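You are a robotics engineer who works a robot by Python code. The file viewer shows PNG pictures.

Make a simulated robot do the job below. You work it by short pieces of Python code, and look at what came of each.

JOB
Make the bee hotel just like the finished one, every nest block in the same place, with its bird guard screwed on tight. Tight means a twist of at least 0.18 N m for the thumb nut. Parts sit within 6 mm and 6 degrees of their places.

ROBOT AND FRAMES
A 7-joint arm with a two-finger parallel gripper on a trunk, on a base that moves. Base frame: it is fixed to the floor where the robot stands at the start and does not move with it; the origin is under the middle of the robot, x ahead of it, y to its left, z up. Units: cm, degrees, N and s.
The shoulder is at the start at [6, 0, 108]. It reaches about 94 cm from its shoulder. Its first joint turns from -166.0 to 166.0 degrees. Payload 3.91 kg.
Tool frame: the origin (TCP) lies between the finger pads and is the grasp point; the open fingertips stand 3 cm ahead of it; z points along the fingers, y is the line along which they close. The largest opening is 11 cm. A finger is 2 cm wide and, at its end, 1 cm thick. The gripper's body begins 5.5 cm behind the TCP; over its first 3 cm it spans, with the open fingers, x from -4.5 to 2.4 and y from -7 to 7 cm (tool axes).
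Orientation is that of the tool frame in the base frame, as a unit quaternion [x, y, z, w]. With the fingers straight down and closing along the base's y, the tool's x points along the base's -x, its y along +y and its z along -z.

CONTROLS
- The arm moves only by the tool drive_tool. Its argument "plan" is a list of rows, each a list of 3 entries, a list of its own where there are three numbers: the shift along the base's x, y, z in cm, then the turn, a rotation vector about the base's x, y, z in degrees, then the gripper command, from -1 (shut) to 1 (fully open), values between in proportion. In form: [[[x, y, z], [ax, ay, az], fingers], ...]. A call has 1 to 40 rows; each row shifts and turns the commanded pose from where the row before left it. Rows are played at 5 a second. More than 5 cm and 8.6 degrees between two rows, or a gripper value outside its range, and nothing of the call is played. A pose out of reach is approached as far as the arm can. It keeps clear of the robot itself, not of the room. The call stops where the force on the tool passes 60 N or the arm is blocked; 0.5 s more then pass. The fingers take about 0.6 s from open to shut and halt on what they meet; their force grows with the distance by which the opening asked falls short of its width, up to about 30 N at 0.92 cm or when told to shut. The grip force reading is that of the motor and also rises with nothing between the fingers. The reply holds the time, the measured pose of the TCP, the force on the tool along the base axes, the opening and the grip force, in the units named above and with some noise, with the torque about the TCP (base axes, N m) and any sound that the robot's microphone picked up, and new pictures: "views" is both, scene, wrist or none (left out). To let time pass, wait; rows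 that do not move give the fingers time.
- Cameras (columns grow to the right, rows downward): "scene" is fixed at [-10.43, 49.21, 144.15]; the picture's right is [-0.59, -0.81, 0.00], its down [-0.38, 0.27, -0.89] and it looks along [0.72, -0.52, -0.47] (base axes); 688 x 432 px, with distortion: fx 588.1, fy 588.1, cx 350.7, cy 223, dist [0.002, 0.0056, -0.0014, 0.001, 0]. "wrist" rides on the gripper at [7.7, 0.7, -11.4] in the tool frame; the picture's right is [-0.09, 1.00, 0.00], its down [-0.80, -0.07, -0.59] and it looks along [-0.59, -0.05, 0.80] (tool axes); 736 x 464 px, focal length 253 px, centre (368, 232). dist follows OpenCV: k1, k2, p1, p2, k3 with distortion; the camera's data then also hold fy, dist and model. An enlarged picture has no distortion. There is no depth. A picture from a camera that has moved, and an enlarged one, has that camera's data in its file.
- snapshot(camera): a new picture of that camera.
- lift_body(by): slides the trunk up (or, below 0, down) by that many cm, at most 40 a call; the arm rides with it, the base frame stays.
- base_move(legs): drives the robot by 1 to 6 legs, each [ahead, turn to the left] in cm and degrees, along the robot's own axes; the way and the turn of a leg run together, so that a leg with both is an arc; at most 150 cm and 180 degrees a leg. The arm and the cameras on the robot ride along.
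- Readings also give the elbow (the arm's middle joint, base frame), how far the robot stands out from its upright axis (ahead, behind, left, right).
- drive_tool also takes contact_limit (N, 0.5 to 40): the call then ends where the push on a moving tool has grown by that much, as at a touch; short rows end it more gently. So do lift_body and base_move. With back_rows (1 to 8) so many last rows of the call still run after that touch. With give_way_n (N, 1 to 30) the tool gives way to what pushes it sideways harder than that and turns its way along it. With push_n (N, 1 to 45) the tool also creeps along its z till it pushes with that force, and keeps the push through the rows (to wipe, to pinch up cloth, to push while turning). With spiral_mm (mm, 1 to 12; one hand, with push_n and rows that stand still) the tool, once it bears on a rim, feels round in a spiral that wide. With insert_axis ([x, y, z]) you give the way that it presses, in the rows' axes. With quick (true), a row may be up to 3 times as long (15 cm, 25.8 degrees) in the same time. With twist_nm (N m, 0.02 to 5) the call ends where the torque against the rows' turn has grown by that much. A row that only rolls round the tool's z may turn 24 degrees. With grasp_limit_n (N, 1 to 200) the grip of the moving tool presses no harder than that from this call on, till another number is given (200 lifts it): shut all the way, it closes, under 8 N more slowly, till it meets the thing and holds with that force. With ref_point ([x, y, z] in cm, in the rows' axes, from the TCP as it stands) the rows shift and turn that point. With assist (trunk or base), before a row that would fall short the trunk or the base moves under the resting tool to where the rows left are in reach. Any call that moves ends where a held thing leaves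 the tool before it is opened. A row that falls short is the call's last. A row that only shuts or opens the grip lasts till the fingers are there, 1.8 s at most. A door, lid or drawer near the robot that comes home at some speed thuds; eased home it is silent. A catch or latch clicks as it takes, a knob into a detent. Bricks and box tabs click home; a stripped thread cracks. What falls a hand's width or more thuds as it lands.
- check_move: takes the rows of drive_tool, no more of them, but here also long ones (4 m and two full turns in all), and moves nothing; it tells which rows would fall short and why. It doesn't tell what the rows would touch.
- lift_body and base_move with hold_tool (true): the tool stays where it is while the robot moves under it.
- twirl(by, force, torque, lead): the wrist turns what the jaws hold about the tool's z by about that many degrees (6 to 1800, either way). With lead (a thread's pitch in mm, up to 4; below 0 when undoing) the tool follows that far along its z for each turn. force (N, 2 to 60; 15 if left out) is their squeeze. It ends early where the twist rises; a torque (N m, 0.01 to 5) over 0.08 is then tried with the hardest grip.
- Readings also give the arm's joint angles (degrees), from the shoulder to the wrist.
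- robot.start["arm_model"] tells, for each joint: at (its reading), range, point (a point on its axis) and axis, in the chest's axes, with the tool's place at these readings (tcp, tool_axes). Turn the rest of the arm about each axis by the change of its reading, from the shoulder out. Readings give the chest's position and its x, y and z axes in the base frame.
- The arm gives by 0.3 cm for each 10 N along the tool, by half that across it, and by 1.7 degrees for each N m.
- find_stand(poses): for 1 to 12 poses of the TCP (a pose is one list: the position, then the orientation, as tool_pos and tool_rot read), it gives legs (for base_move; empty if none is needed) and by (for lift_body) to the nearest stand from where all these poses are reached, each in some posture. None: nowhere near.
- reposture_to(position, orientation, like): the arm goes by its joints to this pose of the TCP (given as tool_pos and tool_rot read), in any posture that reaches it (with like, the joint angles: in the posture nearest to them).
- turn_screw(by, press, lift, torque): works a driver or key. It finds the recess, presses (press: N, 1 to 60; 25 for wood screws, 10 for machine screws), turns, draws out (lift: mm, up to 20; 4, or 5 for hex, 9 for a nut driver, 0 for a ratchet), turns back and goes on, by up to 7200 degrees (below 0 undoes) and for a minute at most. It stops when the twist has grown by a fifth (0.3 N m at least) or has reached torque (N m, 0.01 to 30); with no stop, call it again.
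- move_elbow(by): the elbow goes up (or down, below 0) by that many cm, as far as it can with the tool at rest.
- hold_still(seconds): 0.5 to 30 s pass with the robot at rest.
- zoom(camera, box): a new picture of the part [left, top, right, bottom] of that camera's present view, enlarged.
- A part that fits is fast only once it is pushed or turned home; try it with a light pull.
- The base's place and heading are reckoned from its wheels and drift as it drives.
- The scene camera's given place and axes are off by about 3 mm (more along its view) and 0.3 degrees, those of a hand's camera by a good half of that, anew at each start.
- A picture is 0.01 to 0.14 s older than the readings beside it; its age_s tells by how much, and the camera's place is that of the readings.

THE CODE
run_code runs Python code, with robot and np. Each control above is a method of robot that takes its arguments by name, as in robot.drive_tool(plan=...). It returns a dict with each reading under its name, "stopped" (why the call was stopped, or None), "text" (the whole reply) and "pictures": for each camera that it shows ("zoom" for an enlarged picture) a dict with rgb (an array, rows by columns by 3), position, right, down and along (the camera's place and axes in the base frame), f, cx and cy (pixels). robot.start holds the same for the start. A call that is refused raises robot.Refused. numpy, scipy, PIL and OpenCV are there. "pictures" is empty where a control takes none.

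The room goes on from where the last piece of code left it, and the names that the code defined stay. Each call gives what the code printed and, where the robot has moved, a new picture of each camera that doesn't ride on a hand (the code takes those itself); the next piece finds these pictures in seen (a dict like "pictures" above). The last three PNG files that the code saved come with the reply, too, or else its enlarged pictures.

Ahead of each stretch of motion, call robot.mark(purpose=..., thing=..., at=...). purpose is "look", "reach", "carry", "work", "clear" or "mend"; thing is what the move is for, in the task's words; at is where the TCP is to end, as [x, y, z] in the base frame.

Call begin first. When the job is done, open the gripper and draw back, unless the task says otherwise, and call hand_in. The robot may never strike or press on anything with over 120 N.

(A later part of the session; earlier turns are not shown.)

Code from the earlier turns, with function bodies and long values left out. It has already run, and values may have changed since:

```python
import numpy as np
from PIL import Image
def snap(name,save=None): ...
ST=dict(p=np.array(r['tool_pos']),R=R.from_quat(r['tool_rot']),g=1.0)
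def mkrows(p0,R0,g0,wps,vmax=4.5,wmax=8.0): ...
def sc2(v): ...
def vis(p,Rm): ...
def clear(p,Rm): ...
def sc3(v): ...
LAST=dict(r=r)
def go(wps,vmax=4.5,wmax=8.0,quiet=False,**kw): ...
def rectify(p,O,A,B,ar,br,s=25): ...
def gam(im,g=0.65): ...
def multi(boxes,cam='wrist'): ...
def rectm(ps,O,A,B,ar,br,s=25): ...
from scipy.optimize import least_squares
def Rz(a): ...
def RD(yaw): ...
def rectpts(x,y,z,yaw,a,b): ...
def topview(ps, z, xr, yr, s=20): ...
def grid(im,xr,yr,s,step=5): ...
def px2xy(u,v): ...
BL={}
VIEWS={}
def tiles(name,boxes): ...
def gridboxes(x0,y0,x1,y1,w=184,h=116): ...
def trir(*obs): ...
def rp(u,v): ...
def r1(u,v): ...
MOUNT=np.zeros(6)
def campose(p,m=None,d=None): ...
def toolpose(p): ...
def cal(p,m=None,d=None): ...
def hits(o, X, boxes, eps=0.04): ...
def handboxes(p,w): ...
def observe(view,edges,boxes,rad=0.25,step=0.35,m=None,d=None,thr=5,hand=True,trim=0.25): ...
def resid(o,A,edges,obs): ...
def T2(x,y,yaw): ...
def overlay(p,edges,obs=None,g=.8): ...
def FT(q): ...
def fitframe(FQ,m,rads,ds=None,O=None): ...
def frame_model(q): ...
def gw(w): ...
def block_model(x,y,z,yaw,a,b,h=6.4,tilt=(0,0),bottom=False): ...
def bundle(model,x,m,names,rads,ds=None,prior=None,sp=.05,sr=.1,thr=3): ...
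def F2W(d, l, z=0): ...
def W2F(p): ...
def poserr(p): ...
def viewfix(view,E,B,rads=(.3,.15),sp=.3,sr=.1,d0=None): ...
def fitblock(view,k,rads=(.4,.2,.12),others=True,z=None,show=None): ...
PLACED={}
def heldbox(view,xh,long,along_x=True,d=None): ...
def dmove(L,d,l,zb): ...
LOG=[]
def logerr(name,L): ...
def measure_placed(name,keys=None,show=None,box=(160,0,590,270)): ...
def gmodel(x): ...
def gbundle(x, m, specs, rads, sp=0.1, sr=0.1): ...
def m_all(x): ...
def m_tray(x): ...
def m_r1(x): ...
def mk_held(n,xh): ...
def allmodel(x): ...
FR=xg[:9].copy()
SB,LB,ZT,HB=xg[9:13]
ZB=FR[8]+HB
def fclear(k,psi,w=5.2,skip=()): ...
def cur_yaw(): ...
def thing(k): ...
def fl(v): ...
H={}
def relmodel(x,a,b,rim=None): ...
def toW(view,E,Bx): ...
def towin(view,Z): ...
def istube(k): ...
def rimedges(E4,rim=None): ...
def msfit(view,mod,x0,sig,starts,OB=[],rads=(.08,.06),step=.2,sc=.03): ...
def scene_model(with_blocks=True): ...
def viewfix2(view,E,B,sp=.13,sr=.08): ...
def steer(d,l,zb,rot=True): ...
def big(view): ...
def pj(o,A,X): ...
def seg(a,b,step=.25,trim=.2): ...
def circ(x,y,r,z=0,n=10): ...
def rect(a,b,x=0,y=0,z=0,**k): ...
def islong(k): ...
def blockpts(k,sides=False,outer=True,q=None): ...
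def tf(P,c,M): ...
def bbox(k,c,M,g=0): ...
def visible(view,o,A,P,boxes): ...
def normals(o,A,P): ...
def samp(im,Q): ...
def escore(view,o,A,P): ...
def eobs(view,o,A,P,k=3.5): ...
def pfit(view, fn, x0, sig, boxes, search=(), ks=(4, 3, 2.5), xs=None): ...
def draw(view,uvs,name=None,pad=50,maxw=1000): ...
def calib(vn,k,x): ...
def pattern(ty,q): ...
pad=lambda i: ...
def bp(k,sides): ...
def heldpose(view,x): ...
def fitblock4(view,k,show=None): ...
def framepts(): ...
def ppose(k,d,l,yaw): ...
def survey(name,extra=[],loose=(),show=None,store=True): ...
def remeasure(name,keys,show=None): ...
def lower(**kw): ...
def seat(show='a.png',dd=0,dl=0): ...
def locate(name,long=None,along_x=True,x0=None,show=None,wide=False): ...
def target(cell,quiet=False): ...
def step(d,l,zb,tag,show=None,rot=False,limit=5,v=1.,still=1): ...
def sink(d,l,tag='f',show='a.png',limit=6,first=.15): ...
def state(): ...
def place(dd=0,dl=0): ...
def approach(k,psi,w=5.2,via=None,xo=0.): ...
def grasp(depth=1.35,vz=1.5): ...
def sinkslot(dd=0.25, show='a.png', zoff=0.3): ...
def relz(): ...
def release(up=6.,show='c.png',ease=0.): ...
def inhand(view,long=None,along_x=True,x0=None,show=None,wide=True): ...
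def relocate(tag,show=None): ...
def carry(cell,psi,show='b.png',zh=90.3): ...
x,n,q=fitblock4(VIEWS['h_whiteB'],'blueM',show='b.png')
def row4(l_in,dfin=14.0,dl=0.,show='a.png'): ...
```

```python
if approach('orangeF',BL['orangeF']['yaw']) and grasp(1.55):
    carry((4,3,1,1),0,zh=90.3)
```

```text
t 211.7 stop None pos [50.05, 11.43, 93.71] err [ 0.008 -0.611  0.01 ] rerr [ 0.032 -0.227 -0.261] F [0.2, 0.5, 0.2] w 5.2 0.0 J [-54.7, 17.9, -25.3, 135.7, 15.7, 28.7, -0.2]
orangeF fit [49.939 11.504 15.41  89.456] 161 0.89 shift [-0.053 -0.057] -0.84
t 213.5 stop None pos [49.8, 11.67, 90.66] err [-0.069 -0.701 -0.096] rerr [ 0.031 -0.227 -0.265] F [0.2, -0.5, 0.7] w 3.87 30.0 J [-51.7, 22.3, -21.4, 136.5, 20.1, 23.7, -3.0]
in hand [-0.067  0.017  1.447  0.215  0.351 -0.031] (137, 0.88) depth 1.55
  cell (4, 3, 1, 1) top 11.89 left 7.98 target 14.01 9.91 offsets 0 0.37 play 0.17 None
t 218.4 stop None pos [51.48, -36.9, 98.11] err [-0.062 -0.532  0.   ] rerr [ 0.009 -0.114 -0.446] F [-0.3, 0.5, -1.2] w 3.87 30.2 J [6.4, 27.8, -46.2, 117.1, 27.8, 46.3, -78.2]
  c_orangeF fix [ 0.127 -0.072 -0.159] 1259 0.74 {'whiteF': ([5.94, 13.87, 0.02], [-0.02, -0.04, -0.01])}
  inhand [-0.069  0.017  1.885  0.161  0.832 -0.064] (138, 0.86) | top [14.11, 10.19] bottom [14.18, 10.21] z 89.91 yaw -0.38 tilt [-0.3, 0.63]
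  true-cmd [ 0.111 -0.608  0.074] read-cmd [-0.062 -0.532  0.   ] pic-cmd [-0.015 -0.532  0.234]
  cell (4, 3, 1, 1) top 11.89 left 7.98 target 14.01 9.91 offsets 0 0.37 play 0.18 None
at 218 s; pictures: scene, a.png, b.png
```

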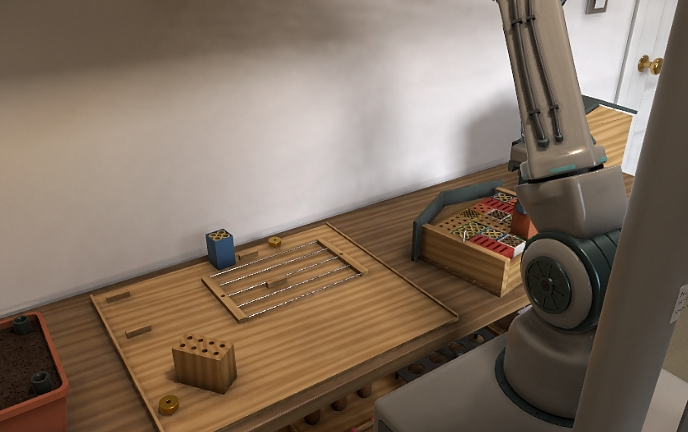

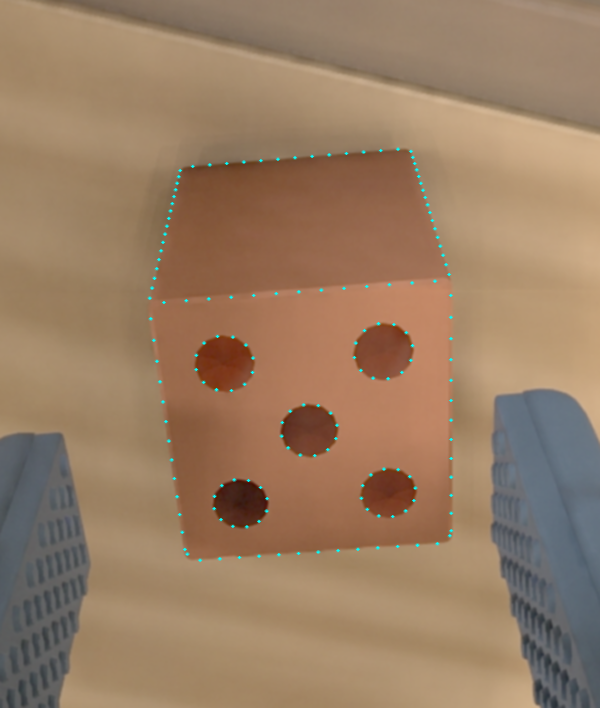

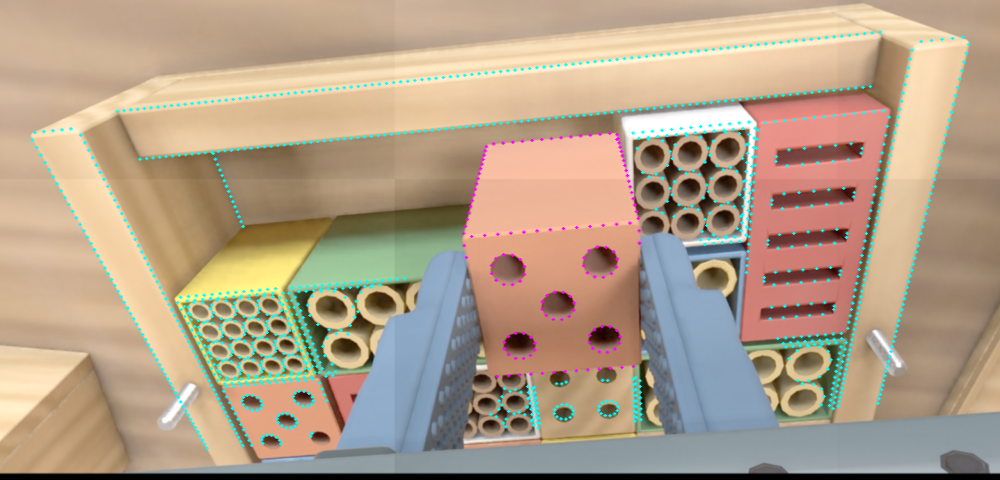

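```python
if row4(10.25,dfin=14.03,dl=0.02): release();state()
```

```text
step [ 0.004 -0.052 -1.506]
t 219.5 stop None pos [51.42, -37.02, 96.6] err [-0.126 -0.599 -0.004] rerr [ 0.028 -0.477 -0.18 ] F [0.1, -0.2, -1.9] w 3.87 30.2 J [8.7, 29.1, -44.0, 117.8, 30.0, 44.1, -80.9]
  e_orangeF fix [ 0.122 -0.218 -0.156] 1154 0.76 {}
  inhand [-0.093  0.014  1.929  0.122  0.992 -0.041] (138, 0.91) | top [14.11, 10.37] bottom [14.12, 10.38] z 88.27 yaw 0.11 tilt [-0.12, 0.09]
  true-cmd [ 0.087 -0.739 -0.011] read-cmd [-0.126 -0.599 -0.004] pic-cmd [-0.035 -0.506  0.147]
  cell (4, 3, 1, 1) top 11.88 left 7.97 target 14.01 9.91 offsets 0 0.36 play 0.18 None
sink [ 0.083  0.176 -3.706]
t 221.5 stop None pos [51.39, -37.04, 92.92] err [-0.239 -0.796  0.021] rerr [-0.096 -0.371  0.013] F [-0.3, -0.3, -1.1] w 3.87 29.4 J [12.0, 32.7, -39.8, 119.1, 34.0, 39.4, -84.0]
  d_orangeF fix [ 0.003 -0.023 -0.09 ] 848 0.75 {}
  inhand [-0.099  0.014  1.937  0.116  1.431 -0.005] (138, 0.79) | top [14.02, 10.26] bottom [14.09, 10.28] z 84.6 yaw 0.08 tilt [-0.31, 0.6]
  true-cmd [ 0.07  -0.786  0.03 ] read-cmd [-0.239 -0.796  0.021] pic-cmd [ 0.065 -0.758  0.119]
  cell (4, 3, 1, 1) top 11.87 left 7.95 target 14.0 9.91 offsets 0 0.34 play 0.18 None
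seat move [-0.05   0.334 -0.241]
t 222.4 stop None pos [51.55, -36.51, 92.7] err [-0.028 -0.6    0.042] rerr [-0.095 -0.371 -0.101] F [0.1, -1.2, -2.2] w 3.87 29.7 J [11.7, 32.5, -39.5, 119.8, 34.2, 38.7, -83.9]
  s_orangeF fix [ 0.153  0.006 -0.078] 793 0.63 {}
  inhand [-0.09   0.016  1.921  0.074  1.765  0.048] (138, 0.78) | top [14.02, 9.78] bottom [14.12, 9.78] z 84.39 yaw 0.01 tilt [-0.17, 0.83]
  true-cmd [ 0.051 -0.654  0.049] read-cmd [-0.028 -0.6    0.042] pic-cmd [-0.103 -0.655  0.126]
  cell (4, 3, 1, 1) top 11.87 left 7.94 target 14.0 9.91 offsets 0 0.33 play 0.18 None
  off target [ 0.067 -0.13 ] release z 84.42 force [ 0.08 -0.88 -1.54]
t 223.7 stop None pos [51.28, -36.45, 98.73] err [-0.298 -0.54   0.072] rerr [-0.095 -0.371 -0.101] F [-0.6, -0.3, 0.3] w 5.18 0.1 J [5.9, 26.4, -46.5, 117.7, 27.4, 46.3, -78.3]
  r_orangeF fix [ 0.198 -0.068 -0.057] 1672 0.78 {'redR': ([11.9, 2.0, 0.12], [0.03, -0.04, -0.05]), 'woodM': ([7.8, 9.92, 0.16], [-0.12, 0.01, 0.0]), 'whiteF': ([5.89, 13.84, -0.02], [-0.04, -0.02, -0.01]), 'whiteB': ([13.93, 5.93, 0.04], [-0.03, -0.06, 0.15]), 'orangeF': ([13.93, 9.88, 0.13], [-0.14, 0.1, 0.12])}
{'woodR': [1.91, 3.92, 0.05], 'yellowF': [1.96, 9.91, 0.06], 'orangeL': [1.97, 13.92, -0.07], 'greenR': [5.8, 4.0, 0.12], 'blueL': [9.72, 6.01, 0.16], 'redR': [11.9, 2.0, 0.12], 'woodM': [7.8, 9.92, 0.16], 'whiteF': [5.89, 13.84, -0.02], 'redL': [3.97, 17.82, -0.08], 'blueR': [1.98, 21.97, -0.07], 'orangeR': [5.82, 22.03, 0.31], 'greenL': [9.77, 16.03, -0.0], 'yellowB': [9.79, 22.07, 0.22], 'whiteB': [13.93, 5.93, 0.04], 'orangeF': [13.93, 9.88, 0.13]}
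at 224 s; pictures: scene, a.png, c.png
```

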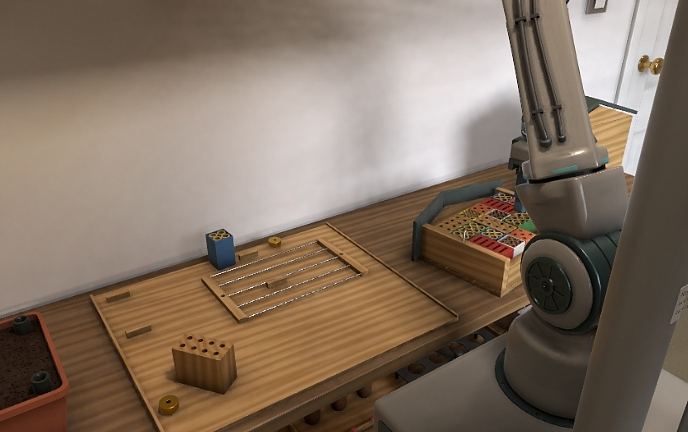

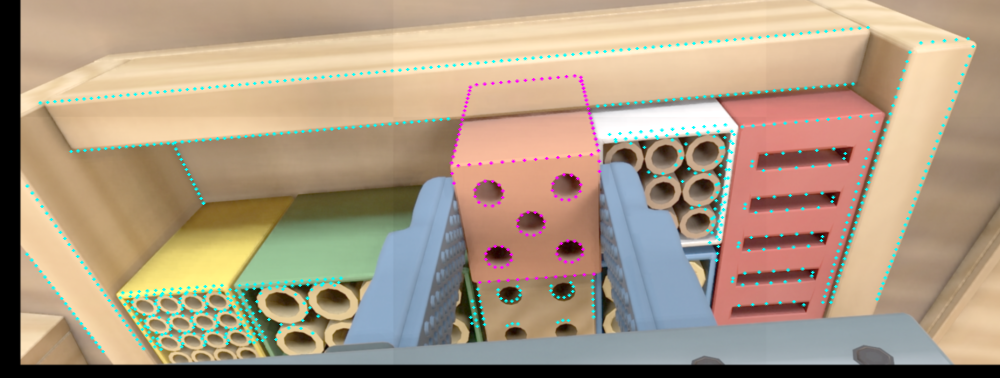

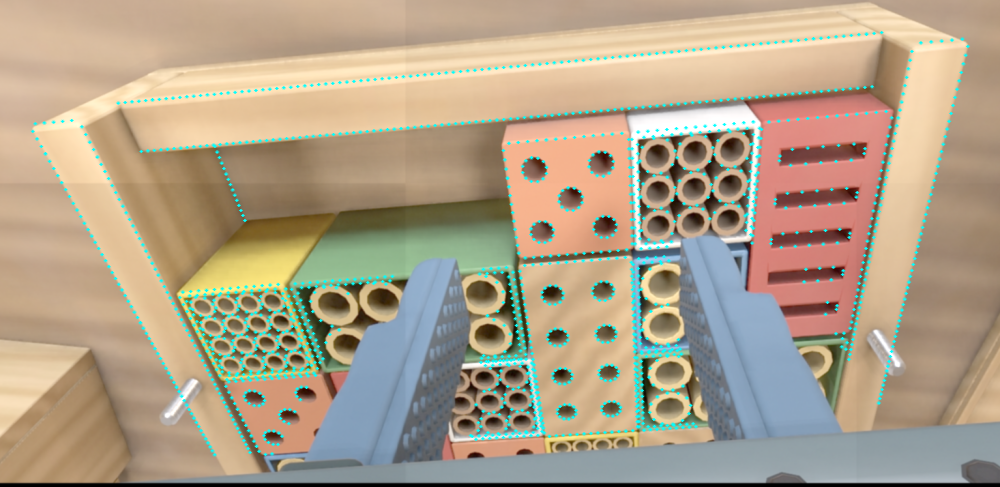

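```python
def mfit(views,fn,x0,sig,boxfn,ks=(5,3,2.5),xs=None):
    # fn(x) -> list of (o,A,P) per view
    x0=np.array(x0,float);x=x0.copy() if xs is None else np.array(xs,float);sig=np.array(sig,float)
    oks=[visible(v,o,A,P,boxfn(x,i)) for i,(v,(o,A,P)) in enumerate(zip(views,fn(x)))]
    for k in ks:
        D=[]
        for v,(o,A,P),ok in zip(views,fn(x),oks):
            q,n,g=eobs(v,o,A,P[ok],k);D.append((np.where(ok)[0][g],q[g],n[g]))
        def rr(x): return [((pj(o,A,P[i,:3])[0]-q)*n).sum(1) for (o,A,P),(i,q,n) in zip(fn(x),D)]
        def f(x):
            r=np.concatenate(rr(x))/1.3;return np.r_[np.sign(r)*np.sqrt(np.log1p(r*r))*.4,(x-x0)/sig]
        x=least_squares(f,x,max_nfev=8).x
    return x,[round(float((np.abs(r)<1.6).mean()),2) for r in rr(x)],[pj(o,A,P[ok,:3])[0] for (o,A,P),ok in zip(fn(x),oks)]
keys=list(PLACED);vn=['r_greenL','r_yellowB','r_whiteB','r_orangeF']
absent={'r_greenL':['yellowB','whiteB','orangeF'],'r_yellowB':['whiteB','orangeF'],'r_whiteB':['orangeF'],'r_orangeF':[]}
FR0=FR.copy();ZB0=ZB
Eidx=frame_model(np.r_[FR,0,0,FR[5],FR[5],FR[7],FR[5],FR[5]])[0];TT=[np.linspace(.02,.98,max(2,int(np.linalg.norm(b-a)/.22)))[:,None] for a,b in Eidx]
def build(x):
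    global FR,ZB
    FR=FR0.copy();FR[2]=x[0];FR[6:8]=x[1:3];ZB=x[3]
    E,B=frame_model(np.r_[FR,0,0,FR[5],FR[5],FR[7],FR[5],FR[5]]);FP=np.vstack([np.c_[a+(b-a)*t,np.tile((b-a)/np.linalg.norm(b-a),(len(t),1))] for (a,b),t in zip(E,TT)])
    po={k:ppose(k,*x[10+3*i:13+3*i]) for i,k in enumerate(keys)};return FP,B,po
def fnm(x):
    FP,B,po=build(x);Pk={k:tf(bp(k,False),*po[k]) for k in keys};n0=10+3*len(keys)
    return [(*campose(VIEWS[n]['ps'][0],x[4:10],x[n0+6*j:n0+6*j+6]),np.vstack([FP]+[Pk[k] for k in keys if k not in absent[n]])) for j,n in enumerate(vn)]
def boxm(x,j):
    FP,B,po=build(x);return B+[bbox(k,*po[k]) for k in keys if k not in absent[vn[j]]]
d0=[[-0.021,-0.081,0.027,0,0,0],[0.146,-0.132,-0.072,0,0,0],[0.212,0.083,-0.117,0,0,0],[0.198,-0.068,-0.057,0,0,0]]
avg=dict(greenR=5.86,blueL=9.8,redR=11.97,woodM=7.9,whiteF=5.94,orangeR=5.9,greenL=9.87,yellowB=9.86)
x0=np.r_[FR[2],FR[6],FR[7],ZB,MOUNT,np.ravel([[avg.get(k,PLACED[k]['d']),PLACED[k]['l'],PLACED[k]['yaw']] for k in keys]),np.zeros(24)]
xs=x0.copy();xs[-24:]=np.ravel(d0);xs[3]+=.06
sig=np.r_[.2,.1,.1,.2,[.03]*3,[.05]*3,[.15,.15,1]*len(keys),([.15]*3+[.08]*3)*4]
xm,qm,uvs=mfit([VIEWS[n] for n in vn],fnm,x0,sig,boxm,ks=(7,5,3,2.5),xs=xs)
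print(qm,xm[:10],xm[-24:].reshape(4,6));print({k:fl(xm[10+3*i:13+3*i]) for i,k in enumerate(keys)})
FR=FR0.copy();ZB=ZB0
```

```text
[0.89, 0.87, 0.84, 0.85] [ 8.515 89.69  87.773 89.667  0.     0.106  0.078  0.048  0.151  0.055] [[ 0.012 -0.073  0.015 -0.019  0.003 -0.034]
 [ 0.087 -0.001  0.041 -0.024 -0.013  0.029]
 [ 0.161  0.039 -0.023  0.031 -0.016 -0.044]
 [ 0.123 -0.137 -0.03   0.021 -0.038  0.058]]
{'woodR': [2.03, 3.98, -0.03], 'yellowF': [2.03, 9.92, 0.13], 'orangeL': [2.03, 13.82, -0.02], 'greenR': [5.94, 4.03, 0.4], 'blueL': [9.83, 6.02, 0.33], 'redR': [12.02, 2.1, 0.38], 'woodM': [7.94, 9.93, 0.19], 'whiteF': [6.0, 13.82, 0.19], 'redL': [4.03, 17.72, -0.03], 'blueR': [2.03, 21.83, -0.02], 'orangeR': [5.98, 21.92, 0.31], 'greenL': [9.94, 15.96, -0.05], 'yellowB': [9.91, 21.99, 0.15], 'whiteB': [14.04, 6.01, 0.19], 'orangeF': [14.03, 9.91, 0.17]}
at 224 s; pictures: none, as the robot has not moved
```

```python
FR[2]=xm[0];FR[6]=xm[1];FR[7]=87.82;ZB=89.66;MOUNT[:]=xm[4:10]
for i,k in enumerate(keys): PLACED[k].update(d=xm[10+3*i],l=xm[11+3*i],yaw=xm[12+3*i])
_relz=relz
def relz(): return _relz()-.08
if approach('blueM',BL['blueM']['yaw'],xo=.45) and grasp(1.65):
    carry((4,4,1,1),0,zh=90.6)
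```

```text
t 227.1 stop None pos [85.3, 11.23, 93.99] err [-0.139 -0.392  0.29 ] rerr [ 0.007 -0.229 -0.248] F [0.0, 0.3, 0.5] w 5.18 0.0 J [-33.5, 61.0, -38.5, 60.1, 35.6, 69.2, -5.8]
blueM fit [85.756 10.909  3.427 89.418] 198 0.9 shift [-0.082 -0.26 ] -0.03
t 228.9 stop None pos [85.48, 11.01, 90.62] err [-0.092 -0.528  0.138] rerr [ 0.011 -0.343 -0.148] F [-0.5, -0.4, -0.4] w 3.78 30.3 J [-32.8, 63.4, -37.1, 60.5, 36.0, 66.2, -6.6]
in hand [-0.382  0.024  1.294  0.303 -0.133 -0.092] (146, 0.9) depth 1.71
  cell (4, 4, 1, 1) top 11.89 left 11.87 target 14.01 13.87 offsets 0 0.3 play 0.17 None
t 234.5 stop None pos [51.67, -40.74, 98.23] err [-0.136 -0.488  0.017] rerr [ 0.026 -0.343 -0.14 ] F [-0.4, 0.3, 0.2] w 3.78 29.6 J [11.9, 31.3, -45.1, 111.5, 29.5, 49.0, -82.0]
  c_blueM fix [ 0.187 -0.012 -0.015] 1249 0.79 {'greenR': ([5.96, 4.07, 0.39], [0.02, 0.04, -0.02])}
  inhand [-0.388  0.025  1.309  0.393 -0.096  0.016] (146, 0.84) | top [14.12, 13.97] bottom [14.07, 14.03] z 90.54 yaw -0.11 tilt [-0.41, -0.54]
  true-cmd [ 0.077 -0.513  0.023] read-cmd [-0.136 -0.488  0.017] pic-cmd [-0.127 -0.514  0.026]
  cell (4, 4, 1, 1) top 11.89 left 11.84 target 14.01 13.87 offsets 0 0.27 play 0.17 None
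at 235 s; pictures: scene, a.png, b.png
```

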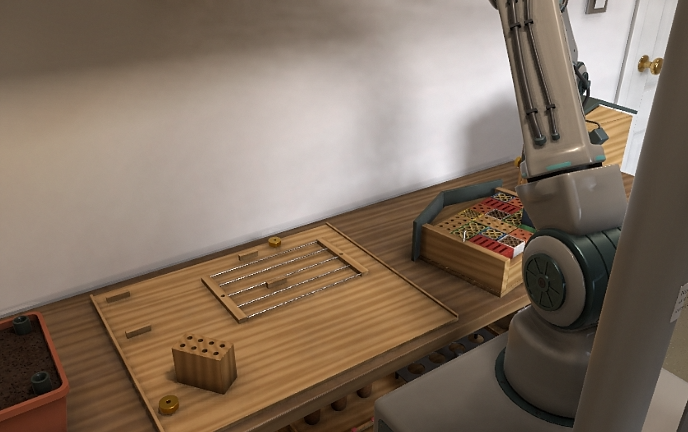

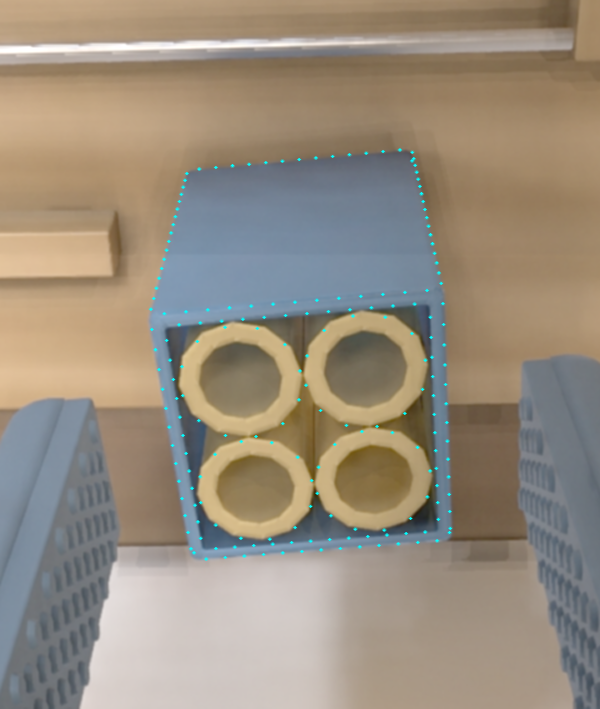

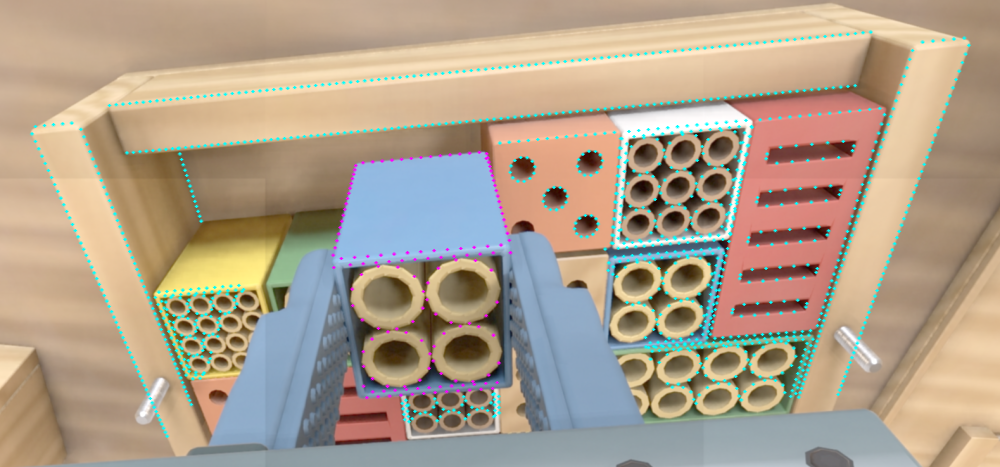

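```python
if row4(14.15,dfin=14.02,dl=-0.04): release();state();target((4,5,1,2))
```

```text
step [ 0.009 -0.161 -2.136]
t 235.8 stop None pos [51.74, -40.92, 96.11] err [-0.075 -0.507  0.033] rerr [ 0.127 -0.129 -0.232] F [0.7, 0.2, -0.9] w 3.78 30.3 J [13.8, 33.7, -43.1, 111.5, 31.1, 47.3, -83.4]
  e_blueM fix [ 0.143 -0.016 -0.017] 1155 0.78 {}
  inhand [-0.398  0.024  1.336  0.389 -0.042  0.139] (146, 0.85) | top [14.08, 14.25] bottom [14.08, 14.26] z 88.4 yaw -0.26 tilt [-0.13, -0.02]
  true-cmd [ 0.152 -0.624  0.057] read-cmd [-0.075 -0.507  0.033] pic-cmd [-0.006 -0.611  0.063]
  cell (4, 4, 1, 1) top 11.89 left 11.83 target 14.01 13.87 offsets 0 0.26 play 0.17 None
sink [ 0.056  0.153 -3.104]
t 237.5 stop None pos [51.76, -40.74, 93.01] err [-0.111 -0.48   0.036] rerr [ 0.127 -0.129 -0.416] F [0.3, 0.9, -0.1] w 3.78 29.9 J [15.1, 36.7, -41.2, 112.7, 34.8, 43.8, -86.1]
  d_blueM fix [ 0.183  0.019 -0.011] 876 0.84 {}
  inhand [-0.391  0.026  1.315  0.414 -0.191  0.128] (146, 0.71) | top [14.06, 14.04] bottom [14.03, 14.06] z 85.28 yaw -0.29 tilt [-0.15, -0.29]
  true-cmd [ 0.09  -0.57   0.012] read-cmd [-0.111 -0.48   0.036] pic-cmd [-0.1   -0.591  0.019]
  cell (4, 4, 1, 1) top 11.89 left 11.82 target 14.01 13.87 offsets 0 0.25 play 0.17 None
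seat move [-0.033  0.22  -0.157]
t 238.3 stop None pos [51.87, -40.55, 92.74] err [ 0.032 -0.51  -0.077] rerr [ 0.127 -0.129 -0.416] F [-1.4, 0.0, 0.2] w 3.78 29.7 J [15.0, 36.8, -41.0, 112.9, 34.9, 43.5, -86.0]
  s_blueM fix [ 0.098 -0.007 -0.107] 882 0.79 {'yellowB': ([9.93, 21.99, 0.18], [0.0, 0.04, 0.13])}
  inhand [-0.388  0.026  1.308  0.431 -0.228  0.103] (146, 0.71) | top [14.0, 13.94] bottom [13.97, 13.98] z 85.18 yaw -0.26 tilt [-0.26, -0.31]
  true-cmd [ 0.164 -0.684  0.06 ] read-cmd [ 0.032 -0.51  -0.077] pic-cmd [ 0.065 -0.675  0.166]
  cell (4, 4, 1, 1) top 11.89 left 11.84 target 14.01 13.87 offsets 0 0.27 play 0.17 None
  off target [-0.026  0.091] release z 85.18 force [-0.17 -0.37  0.01]
t 239.8 stop None pos [51.84, -40.5, 98.78] err [ 0.002 -0.46  -0.037] rerr [ 0.127 -0.129 -0.416] F [0.0, 0.2, 0.1] w 5.21 0.1 J [11.3, 30.7, -45.4, 111.0, 28.3, 50.3, -80.7]
  r_blueM fix [ 0.14  -0.046 -0.047] 1702 0.83 {'blueM': ([14.05, 13.94, -0.04], [0.06, -0.02, 0.23])}
{'woodR': [2.03, 3.98, -0.03], 'yellowF': [2.03, 9.92, 0.13], 'orangeL': [2.03, 13.82, -0.02], 'greenR': [5.97, 4.09, 0.33], 'blueL': [9.86, 6.05, 0.34], 'redR': [12.03, 2.11, 0.24], 'woodM': [7.93, 9.94, 0.19], 'whiteF': [6.03, 13.81, 0.19], 'redL': [4.02, 17.7, -0.07], 'blueR': [2.03, 21.83, -0.02], 'orangeR': [5.98, 21.92, 0.31], 'greenL': [9.95, 15.96, -0.08], 'yellowB': [9.91, 21.99, 0.22], 'whiteB': [14.03, 5.99, 0.32], 'orangeF': [14.03, 9.88, 0.31], 'blueM': [14.05, 13.94, -0.04]}
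  cell (4, 5, 1, 2) top 11.91 left 15.89 target 14.02 20.0 offsets 0 0 play 0.17 0.17
at 240 s; pictures: scene, a.png, c.png
```

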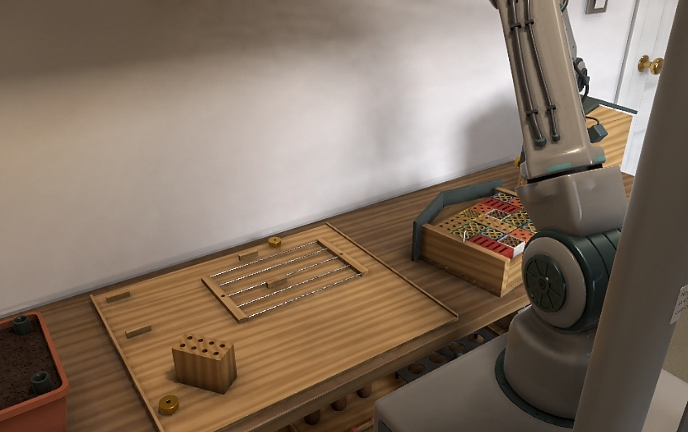

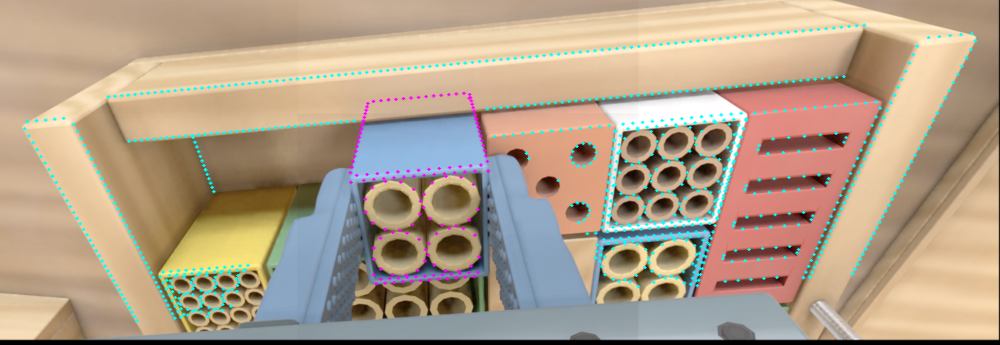

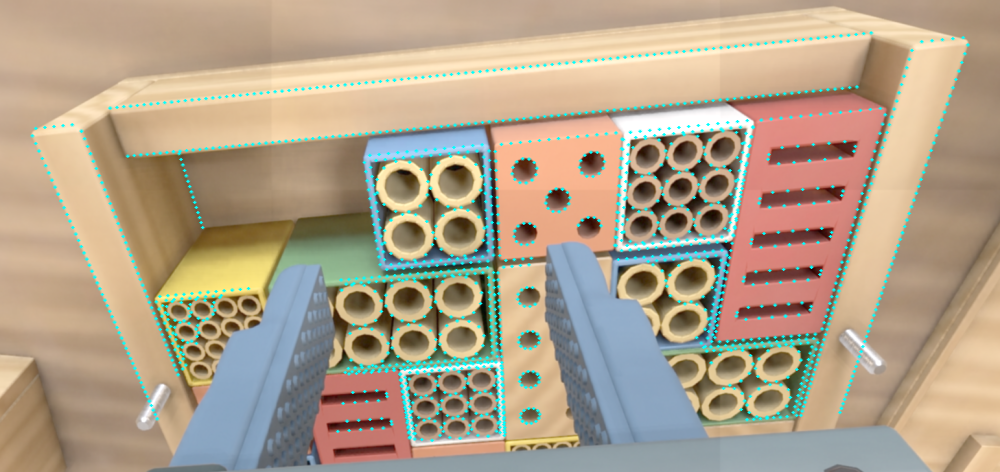

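```python
if approach('woodF',BL['woodF']['yaw']) and grasp(1.7):
    carry((4,5,1,2),-90,zh=90.8)
```

```text
t 243.7 stop None pos [56.83, 26.78, 93.76] err [ 0.116 -0.423  0.06 ] rerr [ 0.075  0.144 -0.312] F [-0.1, 0.6, -0.6] w 5.21 0.1 J [-65.4, 34.8, -28.7, 107.8, 23.8, 43.3, -11.8]
woodF fit [56.638 27.074 35.517 89.49 ] 229 0.83 shift [-0.026  0.351] 0.87
t 245.4 stop None pos [56.55, 27.23, 90.67] err [ 0.072 -0.357  0.116] rerr [ 0.109  0.035 -0.222] F [0.0, -0.4, 0.6] w 3.84 29.7 J [-64.0, 37.9, -26.2, 108.2, 25.3, 39.6, -13.5]
in hand [-0.036  0.021  1.344  0.202  0.106 -0.071] (180, 0.79) depth 1.66
  cell (4, 5, 1, 2) top 11.91 left 15.89 target 14.02 20.0 offsets 0 0 play 0.17 0.17
t 247.7 stop stopped in row 10: the held thing left the tool; the commanded pose is now the measured one pos [56.18, 20.34, 101.27] err [0. 0. 0.] rerr [0. 0. 0.] F [0.0, 0.1, 0.8] w 0.0 17.1 J [-68.5, 22.6, -37.1, 113.8, 18.1, 49.0, -6.3]
Traceback (most recent call last):
  File "code82", line 3, in <module>
    carry((4,5,1,2),-90,zh=90.8)
    ~~~~~^^^^^^^^^^^^^^^^^^^^^^^
  File "code74", line 10, in carry
    assert not r['stopped']
           ^^^^^^^^^^^^^^^^
AssertionError
at 248 s; pictures: scene, a.png
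```

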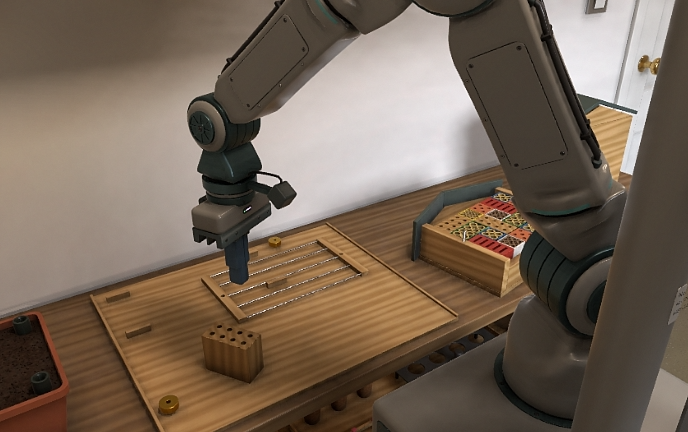

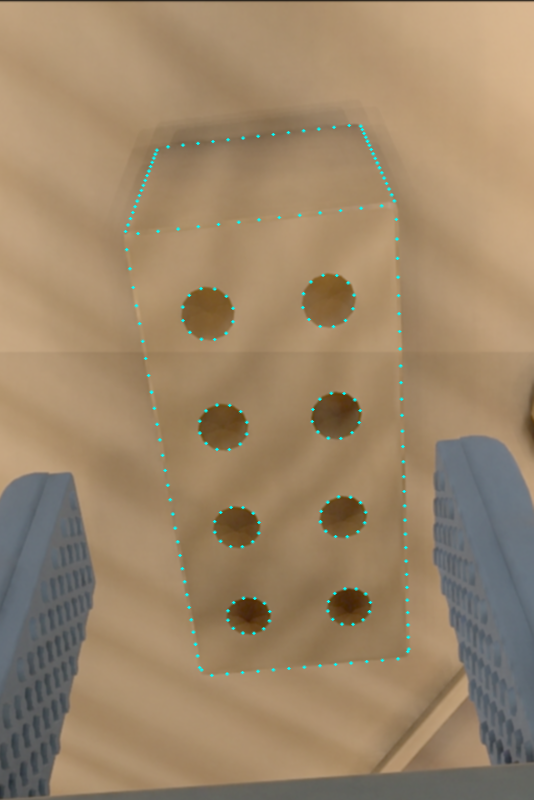

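```python
print(LAST['r']['text'])
BL['woodF']=dict(xy=np.array([56.,22.5]),yaw=30.,long=True)
xr,yr=(46,66),(12,36)
SZ2=multi([[180,305,300,395]],'scene')
Image.fromarray(grid(gam(topview(SZ2,88.7,xr,yr,30),.8),xr,yr,30)).save('a.png')
V=tiles('drop',gridboxes(230,20,560,270))
Image.fromarray(grid(gam(topview([cal(p) for p in V],89.45,xr,yr,30),.8),xr,yr,30)).save('b.png')
```

```text
time_s: 247.7
tool_pos: [56.18, 20.34, 101.27]
tool_rot: [-0.234, 0.972, 0.003, 0.002]
wrist_force: [0.0, 0.1, 0.8]
torque: [0.04, 0.03, -0.02]
grip_width: 0.0
gripper_force: 17.1
joint angles: [-68.5, 22.6, -37.1, 113.8, 18.1, 49.0, -6.3]
elbow: [29.51, 9.0, 141.91]
joints allow a turn about the tool's z of: [220.0, -240.0]
trunk travel left (down, up): [-52.5, 8.5]
robot x, y, heading: [14.62, -6.26, -1.1]
stands out: [46.5, 25.0, 33.2, 25.8]
chest position: [14.82, -6.31, 107.83]
chest axes: [[0.9999, -0.015, 0.0001], [0.015, 0.9999, 0.0006], [-0.0001, -0.0006, 1.0]]
heard: thud
stopped in row 10: the held thing left the tool; the commanded pose is now the measured one
at 248 s; pictures: a.png, b.png
```

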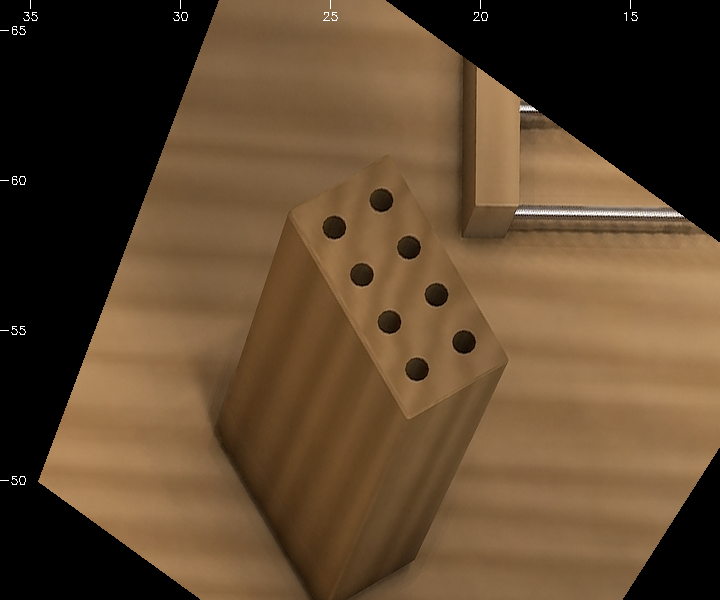

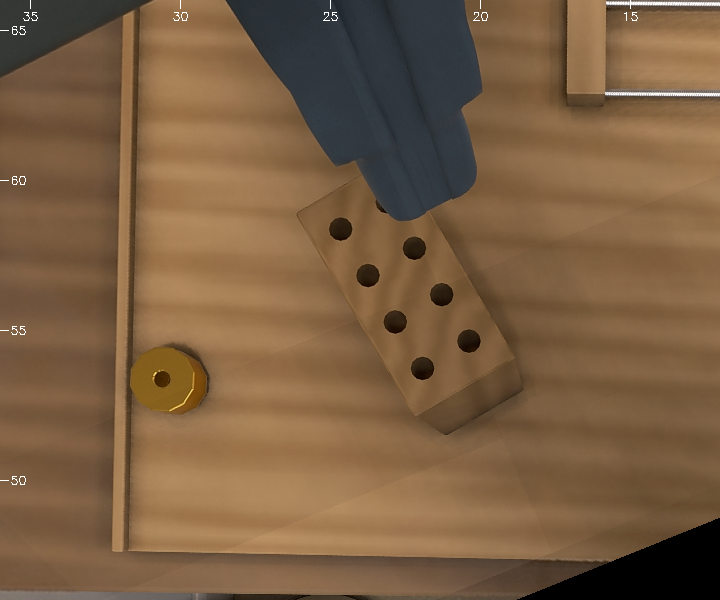

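```python
BL['woodF'].update(xy=np.array([56.5,22.53]),yaw=30.2)
b=BL['woodF'];k='woodF';H['xo']=.35
robot.mark(purpose='mend',thing='wood nest block',at=fl([*b['xy'],89.95]))
t=np.r_[b['xy'],93.7]+RD(b['yaw']).apply([.35,0,0])
r=go([(t+[0,0,3],RD(b['yaw']),gw(5.3),2.5),(t,None,None,1.5),(t,None)])
tiles('h_'+k,gridboxes(270,70,460,270));v=VIEWS['h_'+k]
x,n,q=fitblock4(v,k,show='a.png');print(x,n,q)
H.update(k=k,psi=x[2],x=x,long=True)
assert q>.6 and r['grip_width']>5
def carry2(cell,psi,show='b.png',zh=90.8):
    k=H['k'];T=target(cell);H['T']=T;H['ppsi']=psi;H['pushed']=[];xh=H['xh'];R1=RD(FR[2]+psi)
    off=R1.apply(xh[:3]+[0,0,HB]);ff=np.array([-.05,-.3,0.])
    hov=F2W(T['d']+T['od'],T['l']+T['ol'],zh)-off-ff
    robot.mark(purpose='carry',thing=thing(k),at=fl(F2W(T['d'],T['l'],ZB+3.2)))
    p0=ST['p'].copy();y0=cur_yaw();y1=FR[2]+psi;zc=hov[2]+2.7;n=24;wps=[(p0+[0,0,.7],None),(p0+[0,0,2.2],None)]
    pa=p0+[0,0,2.2];pb=np.r_[hov[:2],zc]
    for i in range(1,n+1):
        u=i/n;s=u*u*(3-2*u);sz=min(1,u/.36);sz=1-(1-sz)**1.6
        wps.append((np.r_[pa[:2]+(pb-pa)[:2]*s,pa[2]+(zc-pa[2])*sz],RD(y0+(y1-y0)*s)))
    r=go(wps+[(hov,None,None,1.0),(hov,None)],vmax=4.9,wmax=8.5)
    assert not r['stopped']
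    del BL[k];relocate('c',show)
if grasp(2.5):
    carry2((4,5,1,2),-90)
```

```text
t 248.8 stop None pos [56.15, 22.49, 93.58] err [-0.048  0.136 -0.12 ] rerr [-0.14   0.081 -0.655] F [0.2, -0.8, -0.2] w 5.36 0.0 J [-64.1, 31.7, -30.2, 114.3, 24.1, 40.3, -11.6]
[56.435 22.621 30.619 89.411] 230 0.79
t 250.7 stop None pos [56.12, 22.49, 89.96] err [-0.042  0.098  0.032] rerr [-0.141  0.08  -0.472] F [0.2, -0.7, 1.1] w 3.88 30.5 J [-61.4, 35.6, -26.7, 114.8, 26.5, 35.7, -14.5]
in hand [-0.308  0.021  0.611  0.088  0.029  0.175] (150, 0.82) depth 2.39
  cell (4, 5, 1, 2) top 11.91 left 15.89 target 14.02 20.0 offsets 0 0 play 0.17 0.17
t 257.1 stop None pos [53.02, -46.01, 97.69] err [-0.029  0.051 -0.115] rerr [ 0.063  0.248 -0.165] F [-0.6, 0.5, -0.7] w 3.88 29.9 J [10.5, 44.2, -57.0, 101.4, 42.8, 59.3, -3.1]
  c_woodF fix [ 0.012 -0.104  0.056] 1501 0.84 {}
  inhand [-0.309  0.021  0.613  0.044 -0.011  0.203] (156, 0.78) | top [14.1, 19.69] bottom [14.12, 19.68] z 90.83 yaw -0.34 tilt [0.09, 0.2]
  true-cmd [0.021 0.029 0.036] read-cmd [-0.029  0.051 -0.115] pic-cmd [-0.005  0.13  -0.02 ]
  cell (4, 5, 1, 2) top 11.9 left 15.88 target 14.02 20.0 offsets 0 0 play 0.17 0.17
at 257 s; pictures: scene, a.png, b.png
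```

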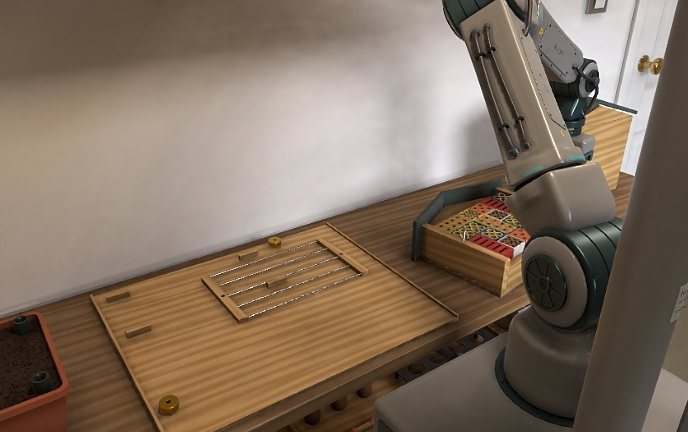

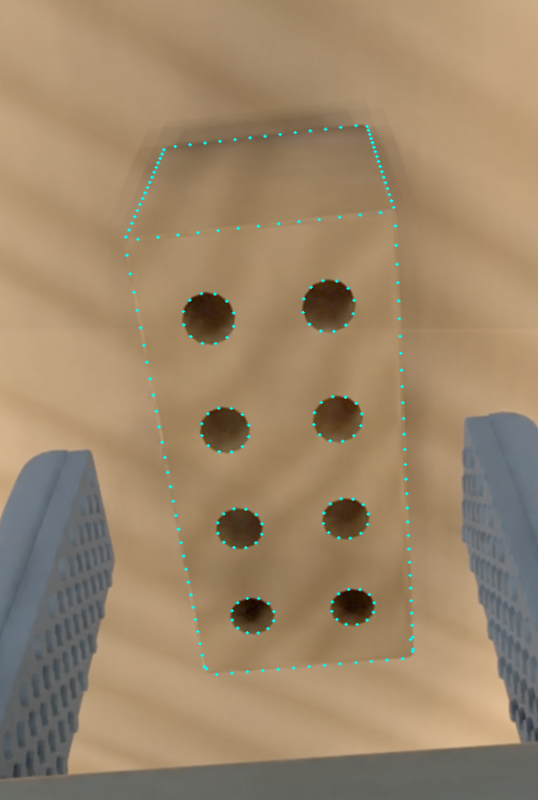

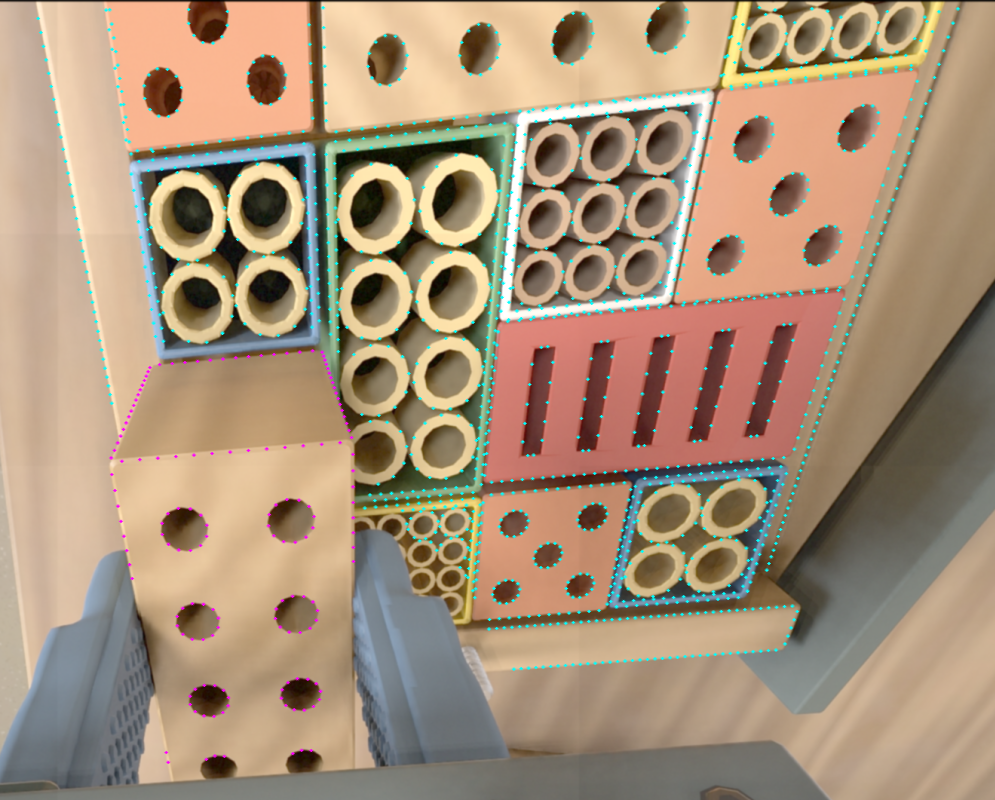

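```python
ok=step(14.1,19.97,90.02,'e',show='a.png',rot=True,limit=None,v=.5)
```

```text
step [ 0.054 -0.281 -0.813]
t 258.2 stop None pos [53.02, -46.26, 97.1] err [-0.083  0.082  0.108] rerr [ 0.194  0.273 -0.441] F [0.4, -0.4, -1.0] w 3.88 29.9 J [11.3, 45.0, -56.2, 101.0, 43.4, 58.7, -3.5]
  e_woodF fix [ 0.119 -0.062  0.063] 1498 0.84 {}
  inhand [-0.304  0.02   0.605  0.099 -0.019  0.196] (156, 0.79) | top [14.08, 20.0] bottom [14.1, 19.99] z 90.11 yaw -0.21 tilt [0.03, 0.19]
  true-cmd [0.042 0.003 0.112] read-cmd [-0.083  0.082  0.108] pic-cmd [-0.089  0.058  0.053]
  cell (4, 5, 1, 2) top 11.89 left 15.89 target 14.01 20.0 offsets 0 0 play 0.17 0.17
at 258 s; pictures: scene, a.png
```

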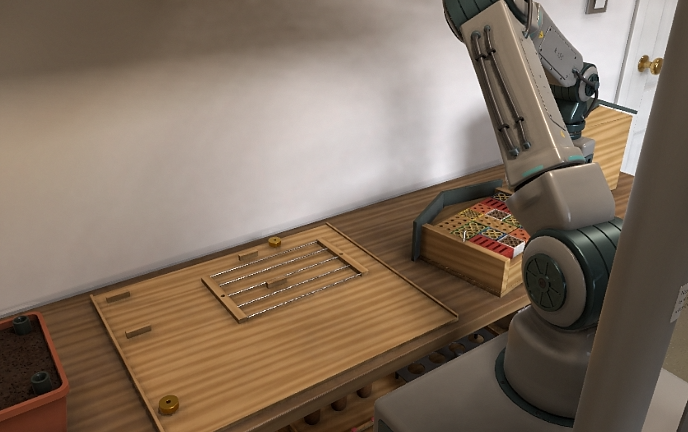

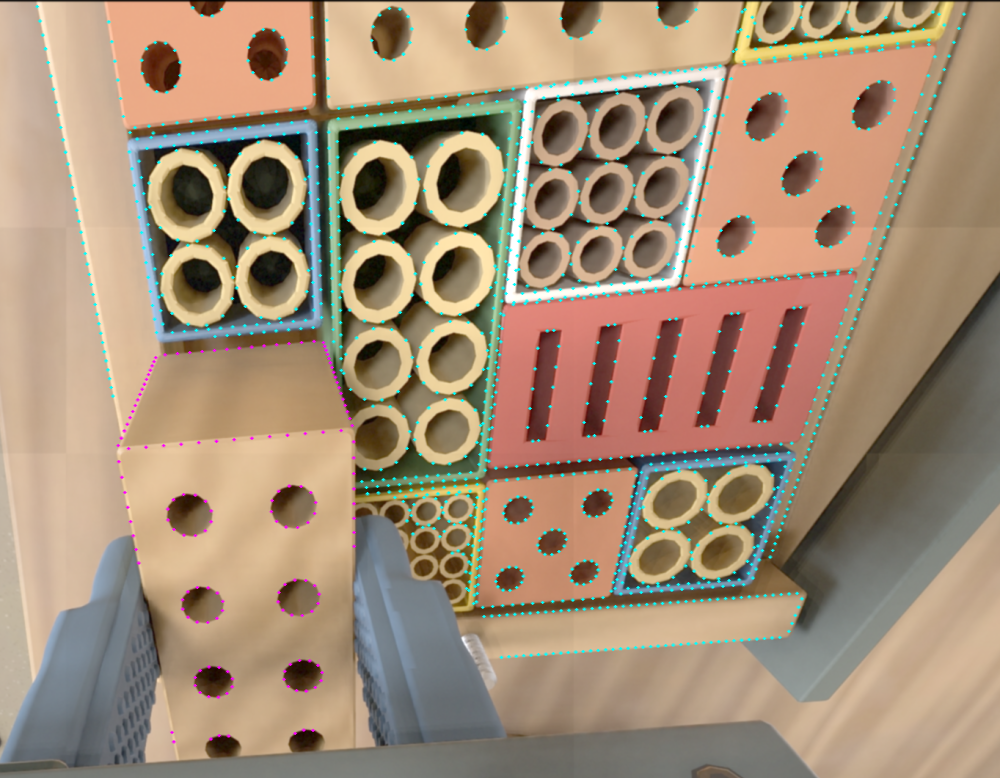

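```python
p0=ST['p'].copy();dz=relz()-H['L']['bot'][2];lat=F2W(14.0,19.98)-H['L']['bot']*[1,1,0];print(dz,lat)
r=go([(p0+[0.01,0,-.8],Rz(.15)*ST['R'],None,.4),(p0+[lat[0],lat[1],-1.6],None,None,.5),(p0+[lat[0],lat[1],dz],None,None,.8),(p0+[lat[0],lat[1],dz],None),(p0+[lat[0],lat[1],dz],None)],contact_limit=5)
F=np.array(r.get('mean force',r['wrist_force']));print(F)
relocate('d','a.png')
if not r['stopped'] and np.hypot(*F[:2])<2.5: release(up=7.);state()
```

```text
-4.223779392988845 [0.094 0.026 0.   ]
t 260.9 stop None pos [53.15, -46.11, 92.6] err [-0.047  0.206 -0.168] rerr [ 0.268  0.36  -0.504] F [0.2, -0.4, -1.3] w 3.88 30.0 J [13.4, 48.1, -52.4, 102.3, 46.6, 54.2, -5.5]
[ 0.23 -0.17 -1.07]
  d_woodF fix [0.056 0.046 0.081] 1361 0.76 {}
  inhand [-0.308  0.02   0.611  0.093 -0.051  0.215] (156, 0.75) | top [14.02, 19.96] bottom [14.05, 19.96] z 85.85 yaw -0.35 tilt [-0.03, 0.28]
  true-cmd [-0.     0.029  0.087] read-cmd [-0.047  0.206 -0.168] pic-cmd [-0.055 -0.009 -0.   ]
  cell (4, 5, 1, 2) top 11.91 left 15.89 target 14.02 20.01 offsets 0 0 play 0.16 0.16
t 262.4 stop None pos [53.15, -46.15, 99.91] err [-0.047  0.166  0.142] rerr [ 0.106  0.348 -0.591] F [-0.2, -0.2, -0.5] w 5.19 0.1 J [10.1, 42.8, -58.0, 99.6, 40.8, 61.6, -1.5]
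  r_woodF fix [0.116 0.011 0.037] 1904 0.86 {'woodF': ([14.04, 19.95, -0.29], [0.0, -0.01, 0.06])}
{'woodR': [2.03, 3.98, -0.03], 'yellowF': [2.05, 9.91, 0.38], 'orangeL': [2.02, 13.82, -0.1], 'greenR': [5.97, 4.09, 0.33], 'blueL': [9.86, 6.05, 0.34], 'redR': [12.03, 2.11, 0.24], 'woodM': [7.94, 9.94, 0.04], 'whiteF': [6.01, 13.82, 0.19], 'redL': [4.03, 17.73, -0.05], 'blueR': [2.04, 21.83, 0.04], 'orangeR': [5.99, 21.93, 0.38], 'greenL': [9.95, 15.97, -0.05], 'yellowB': [9.91, 22.0, 0.26], 'whiteB': [14.03, 5.99, 0.32], 'orangeF': [14.07, 9.89, 0.16], 'blueM': [14.06, 13.95, -0.16], 'woodF': [14.04, 19.95, -0.29]}
at 262 s; pictures: scene, a.png, c.png
```

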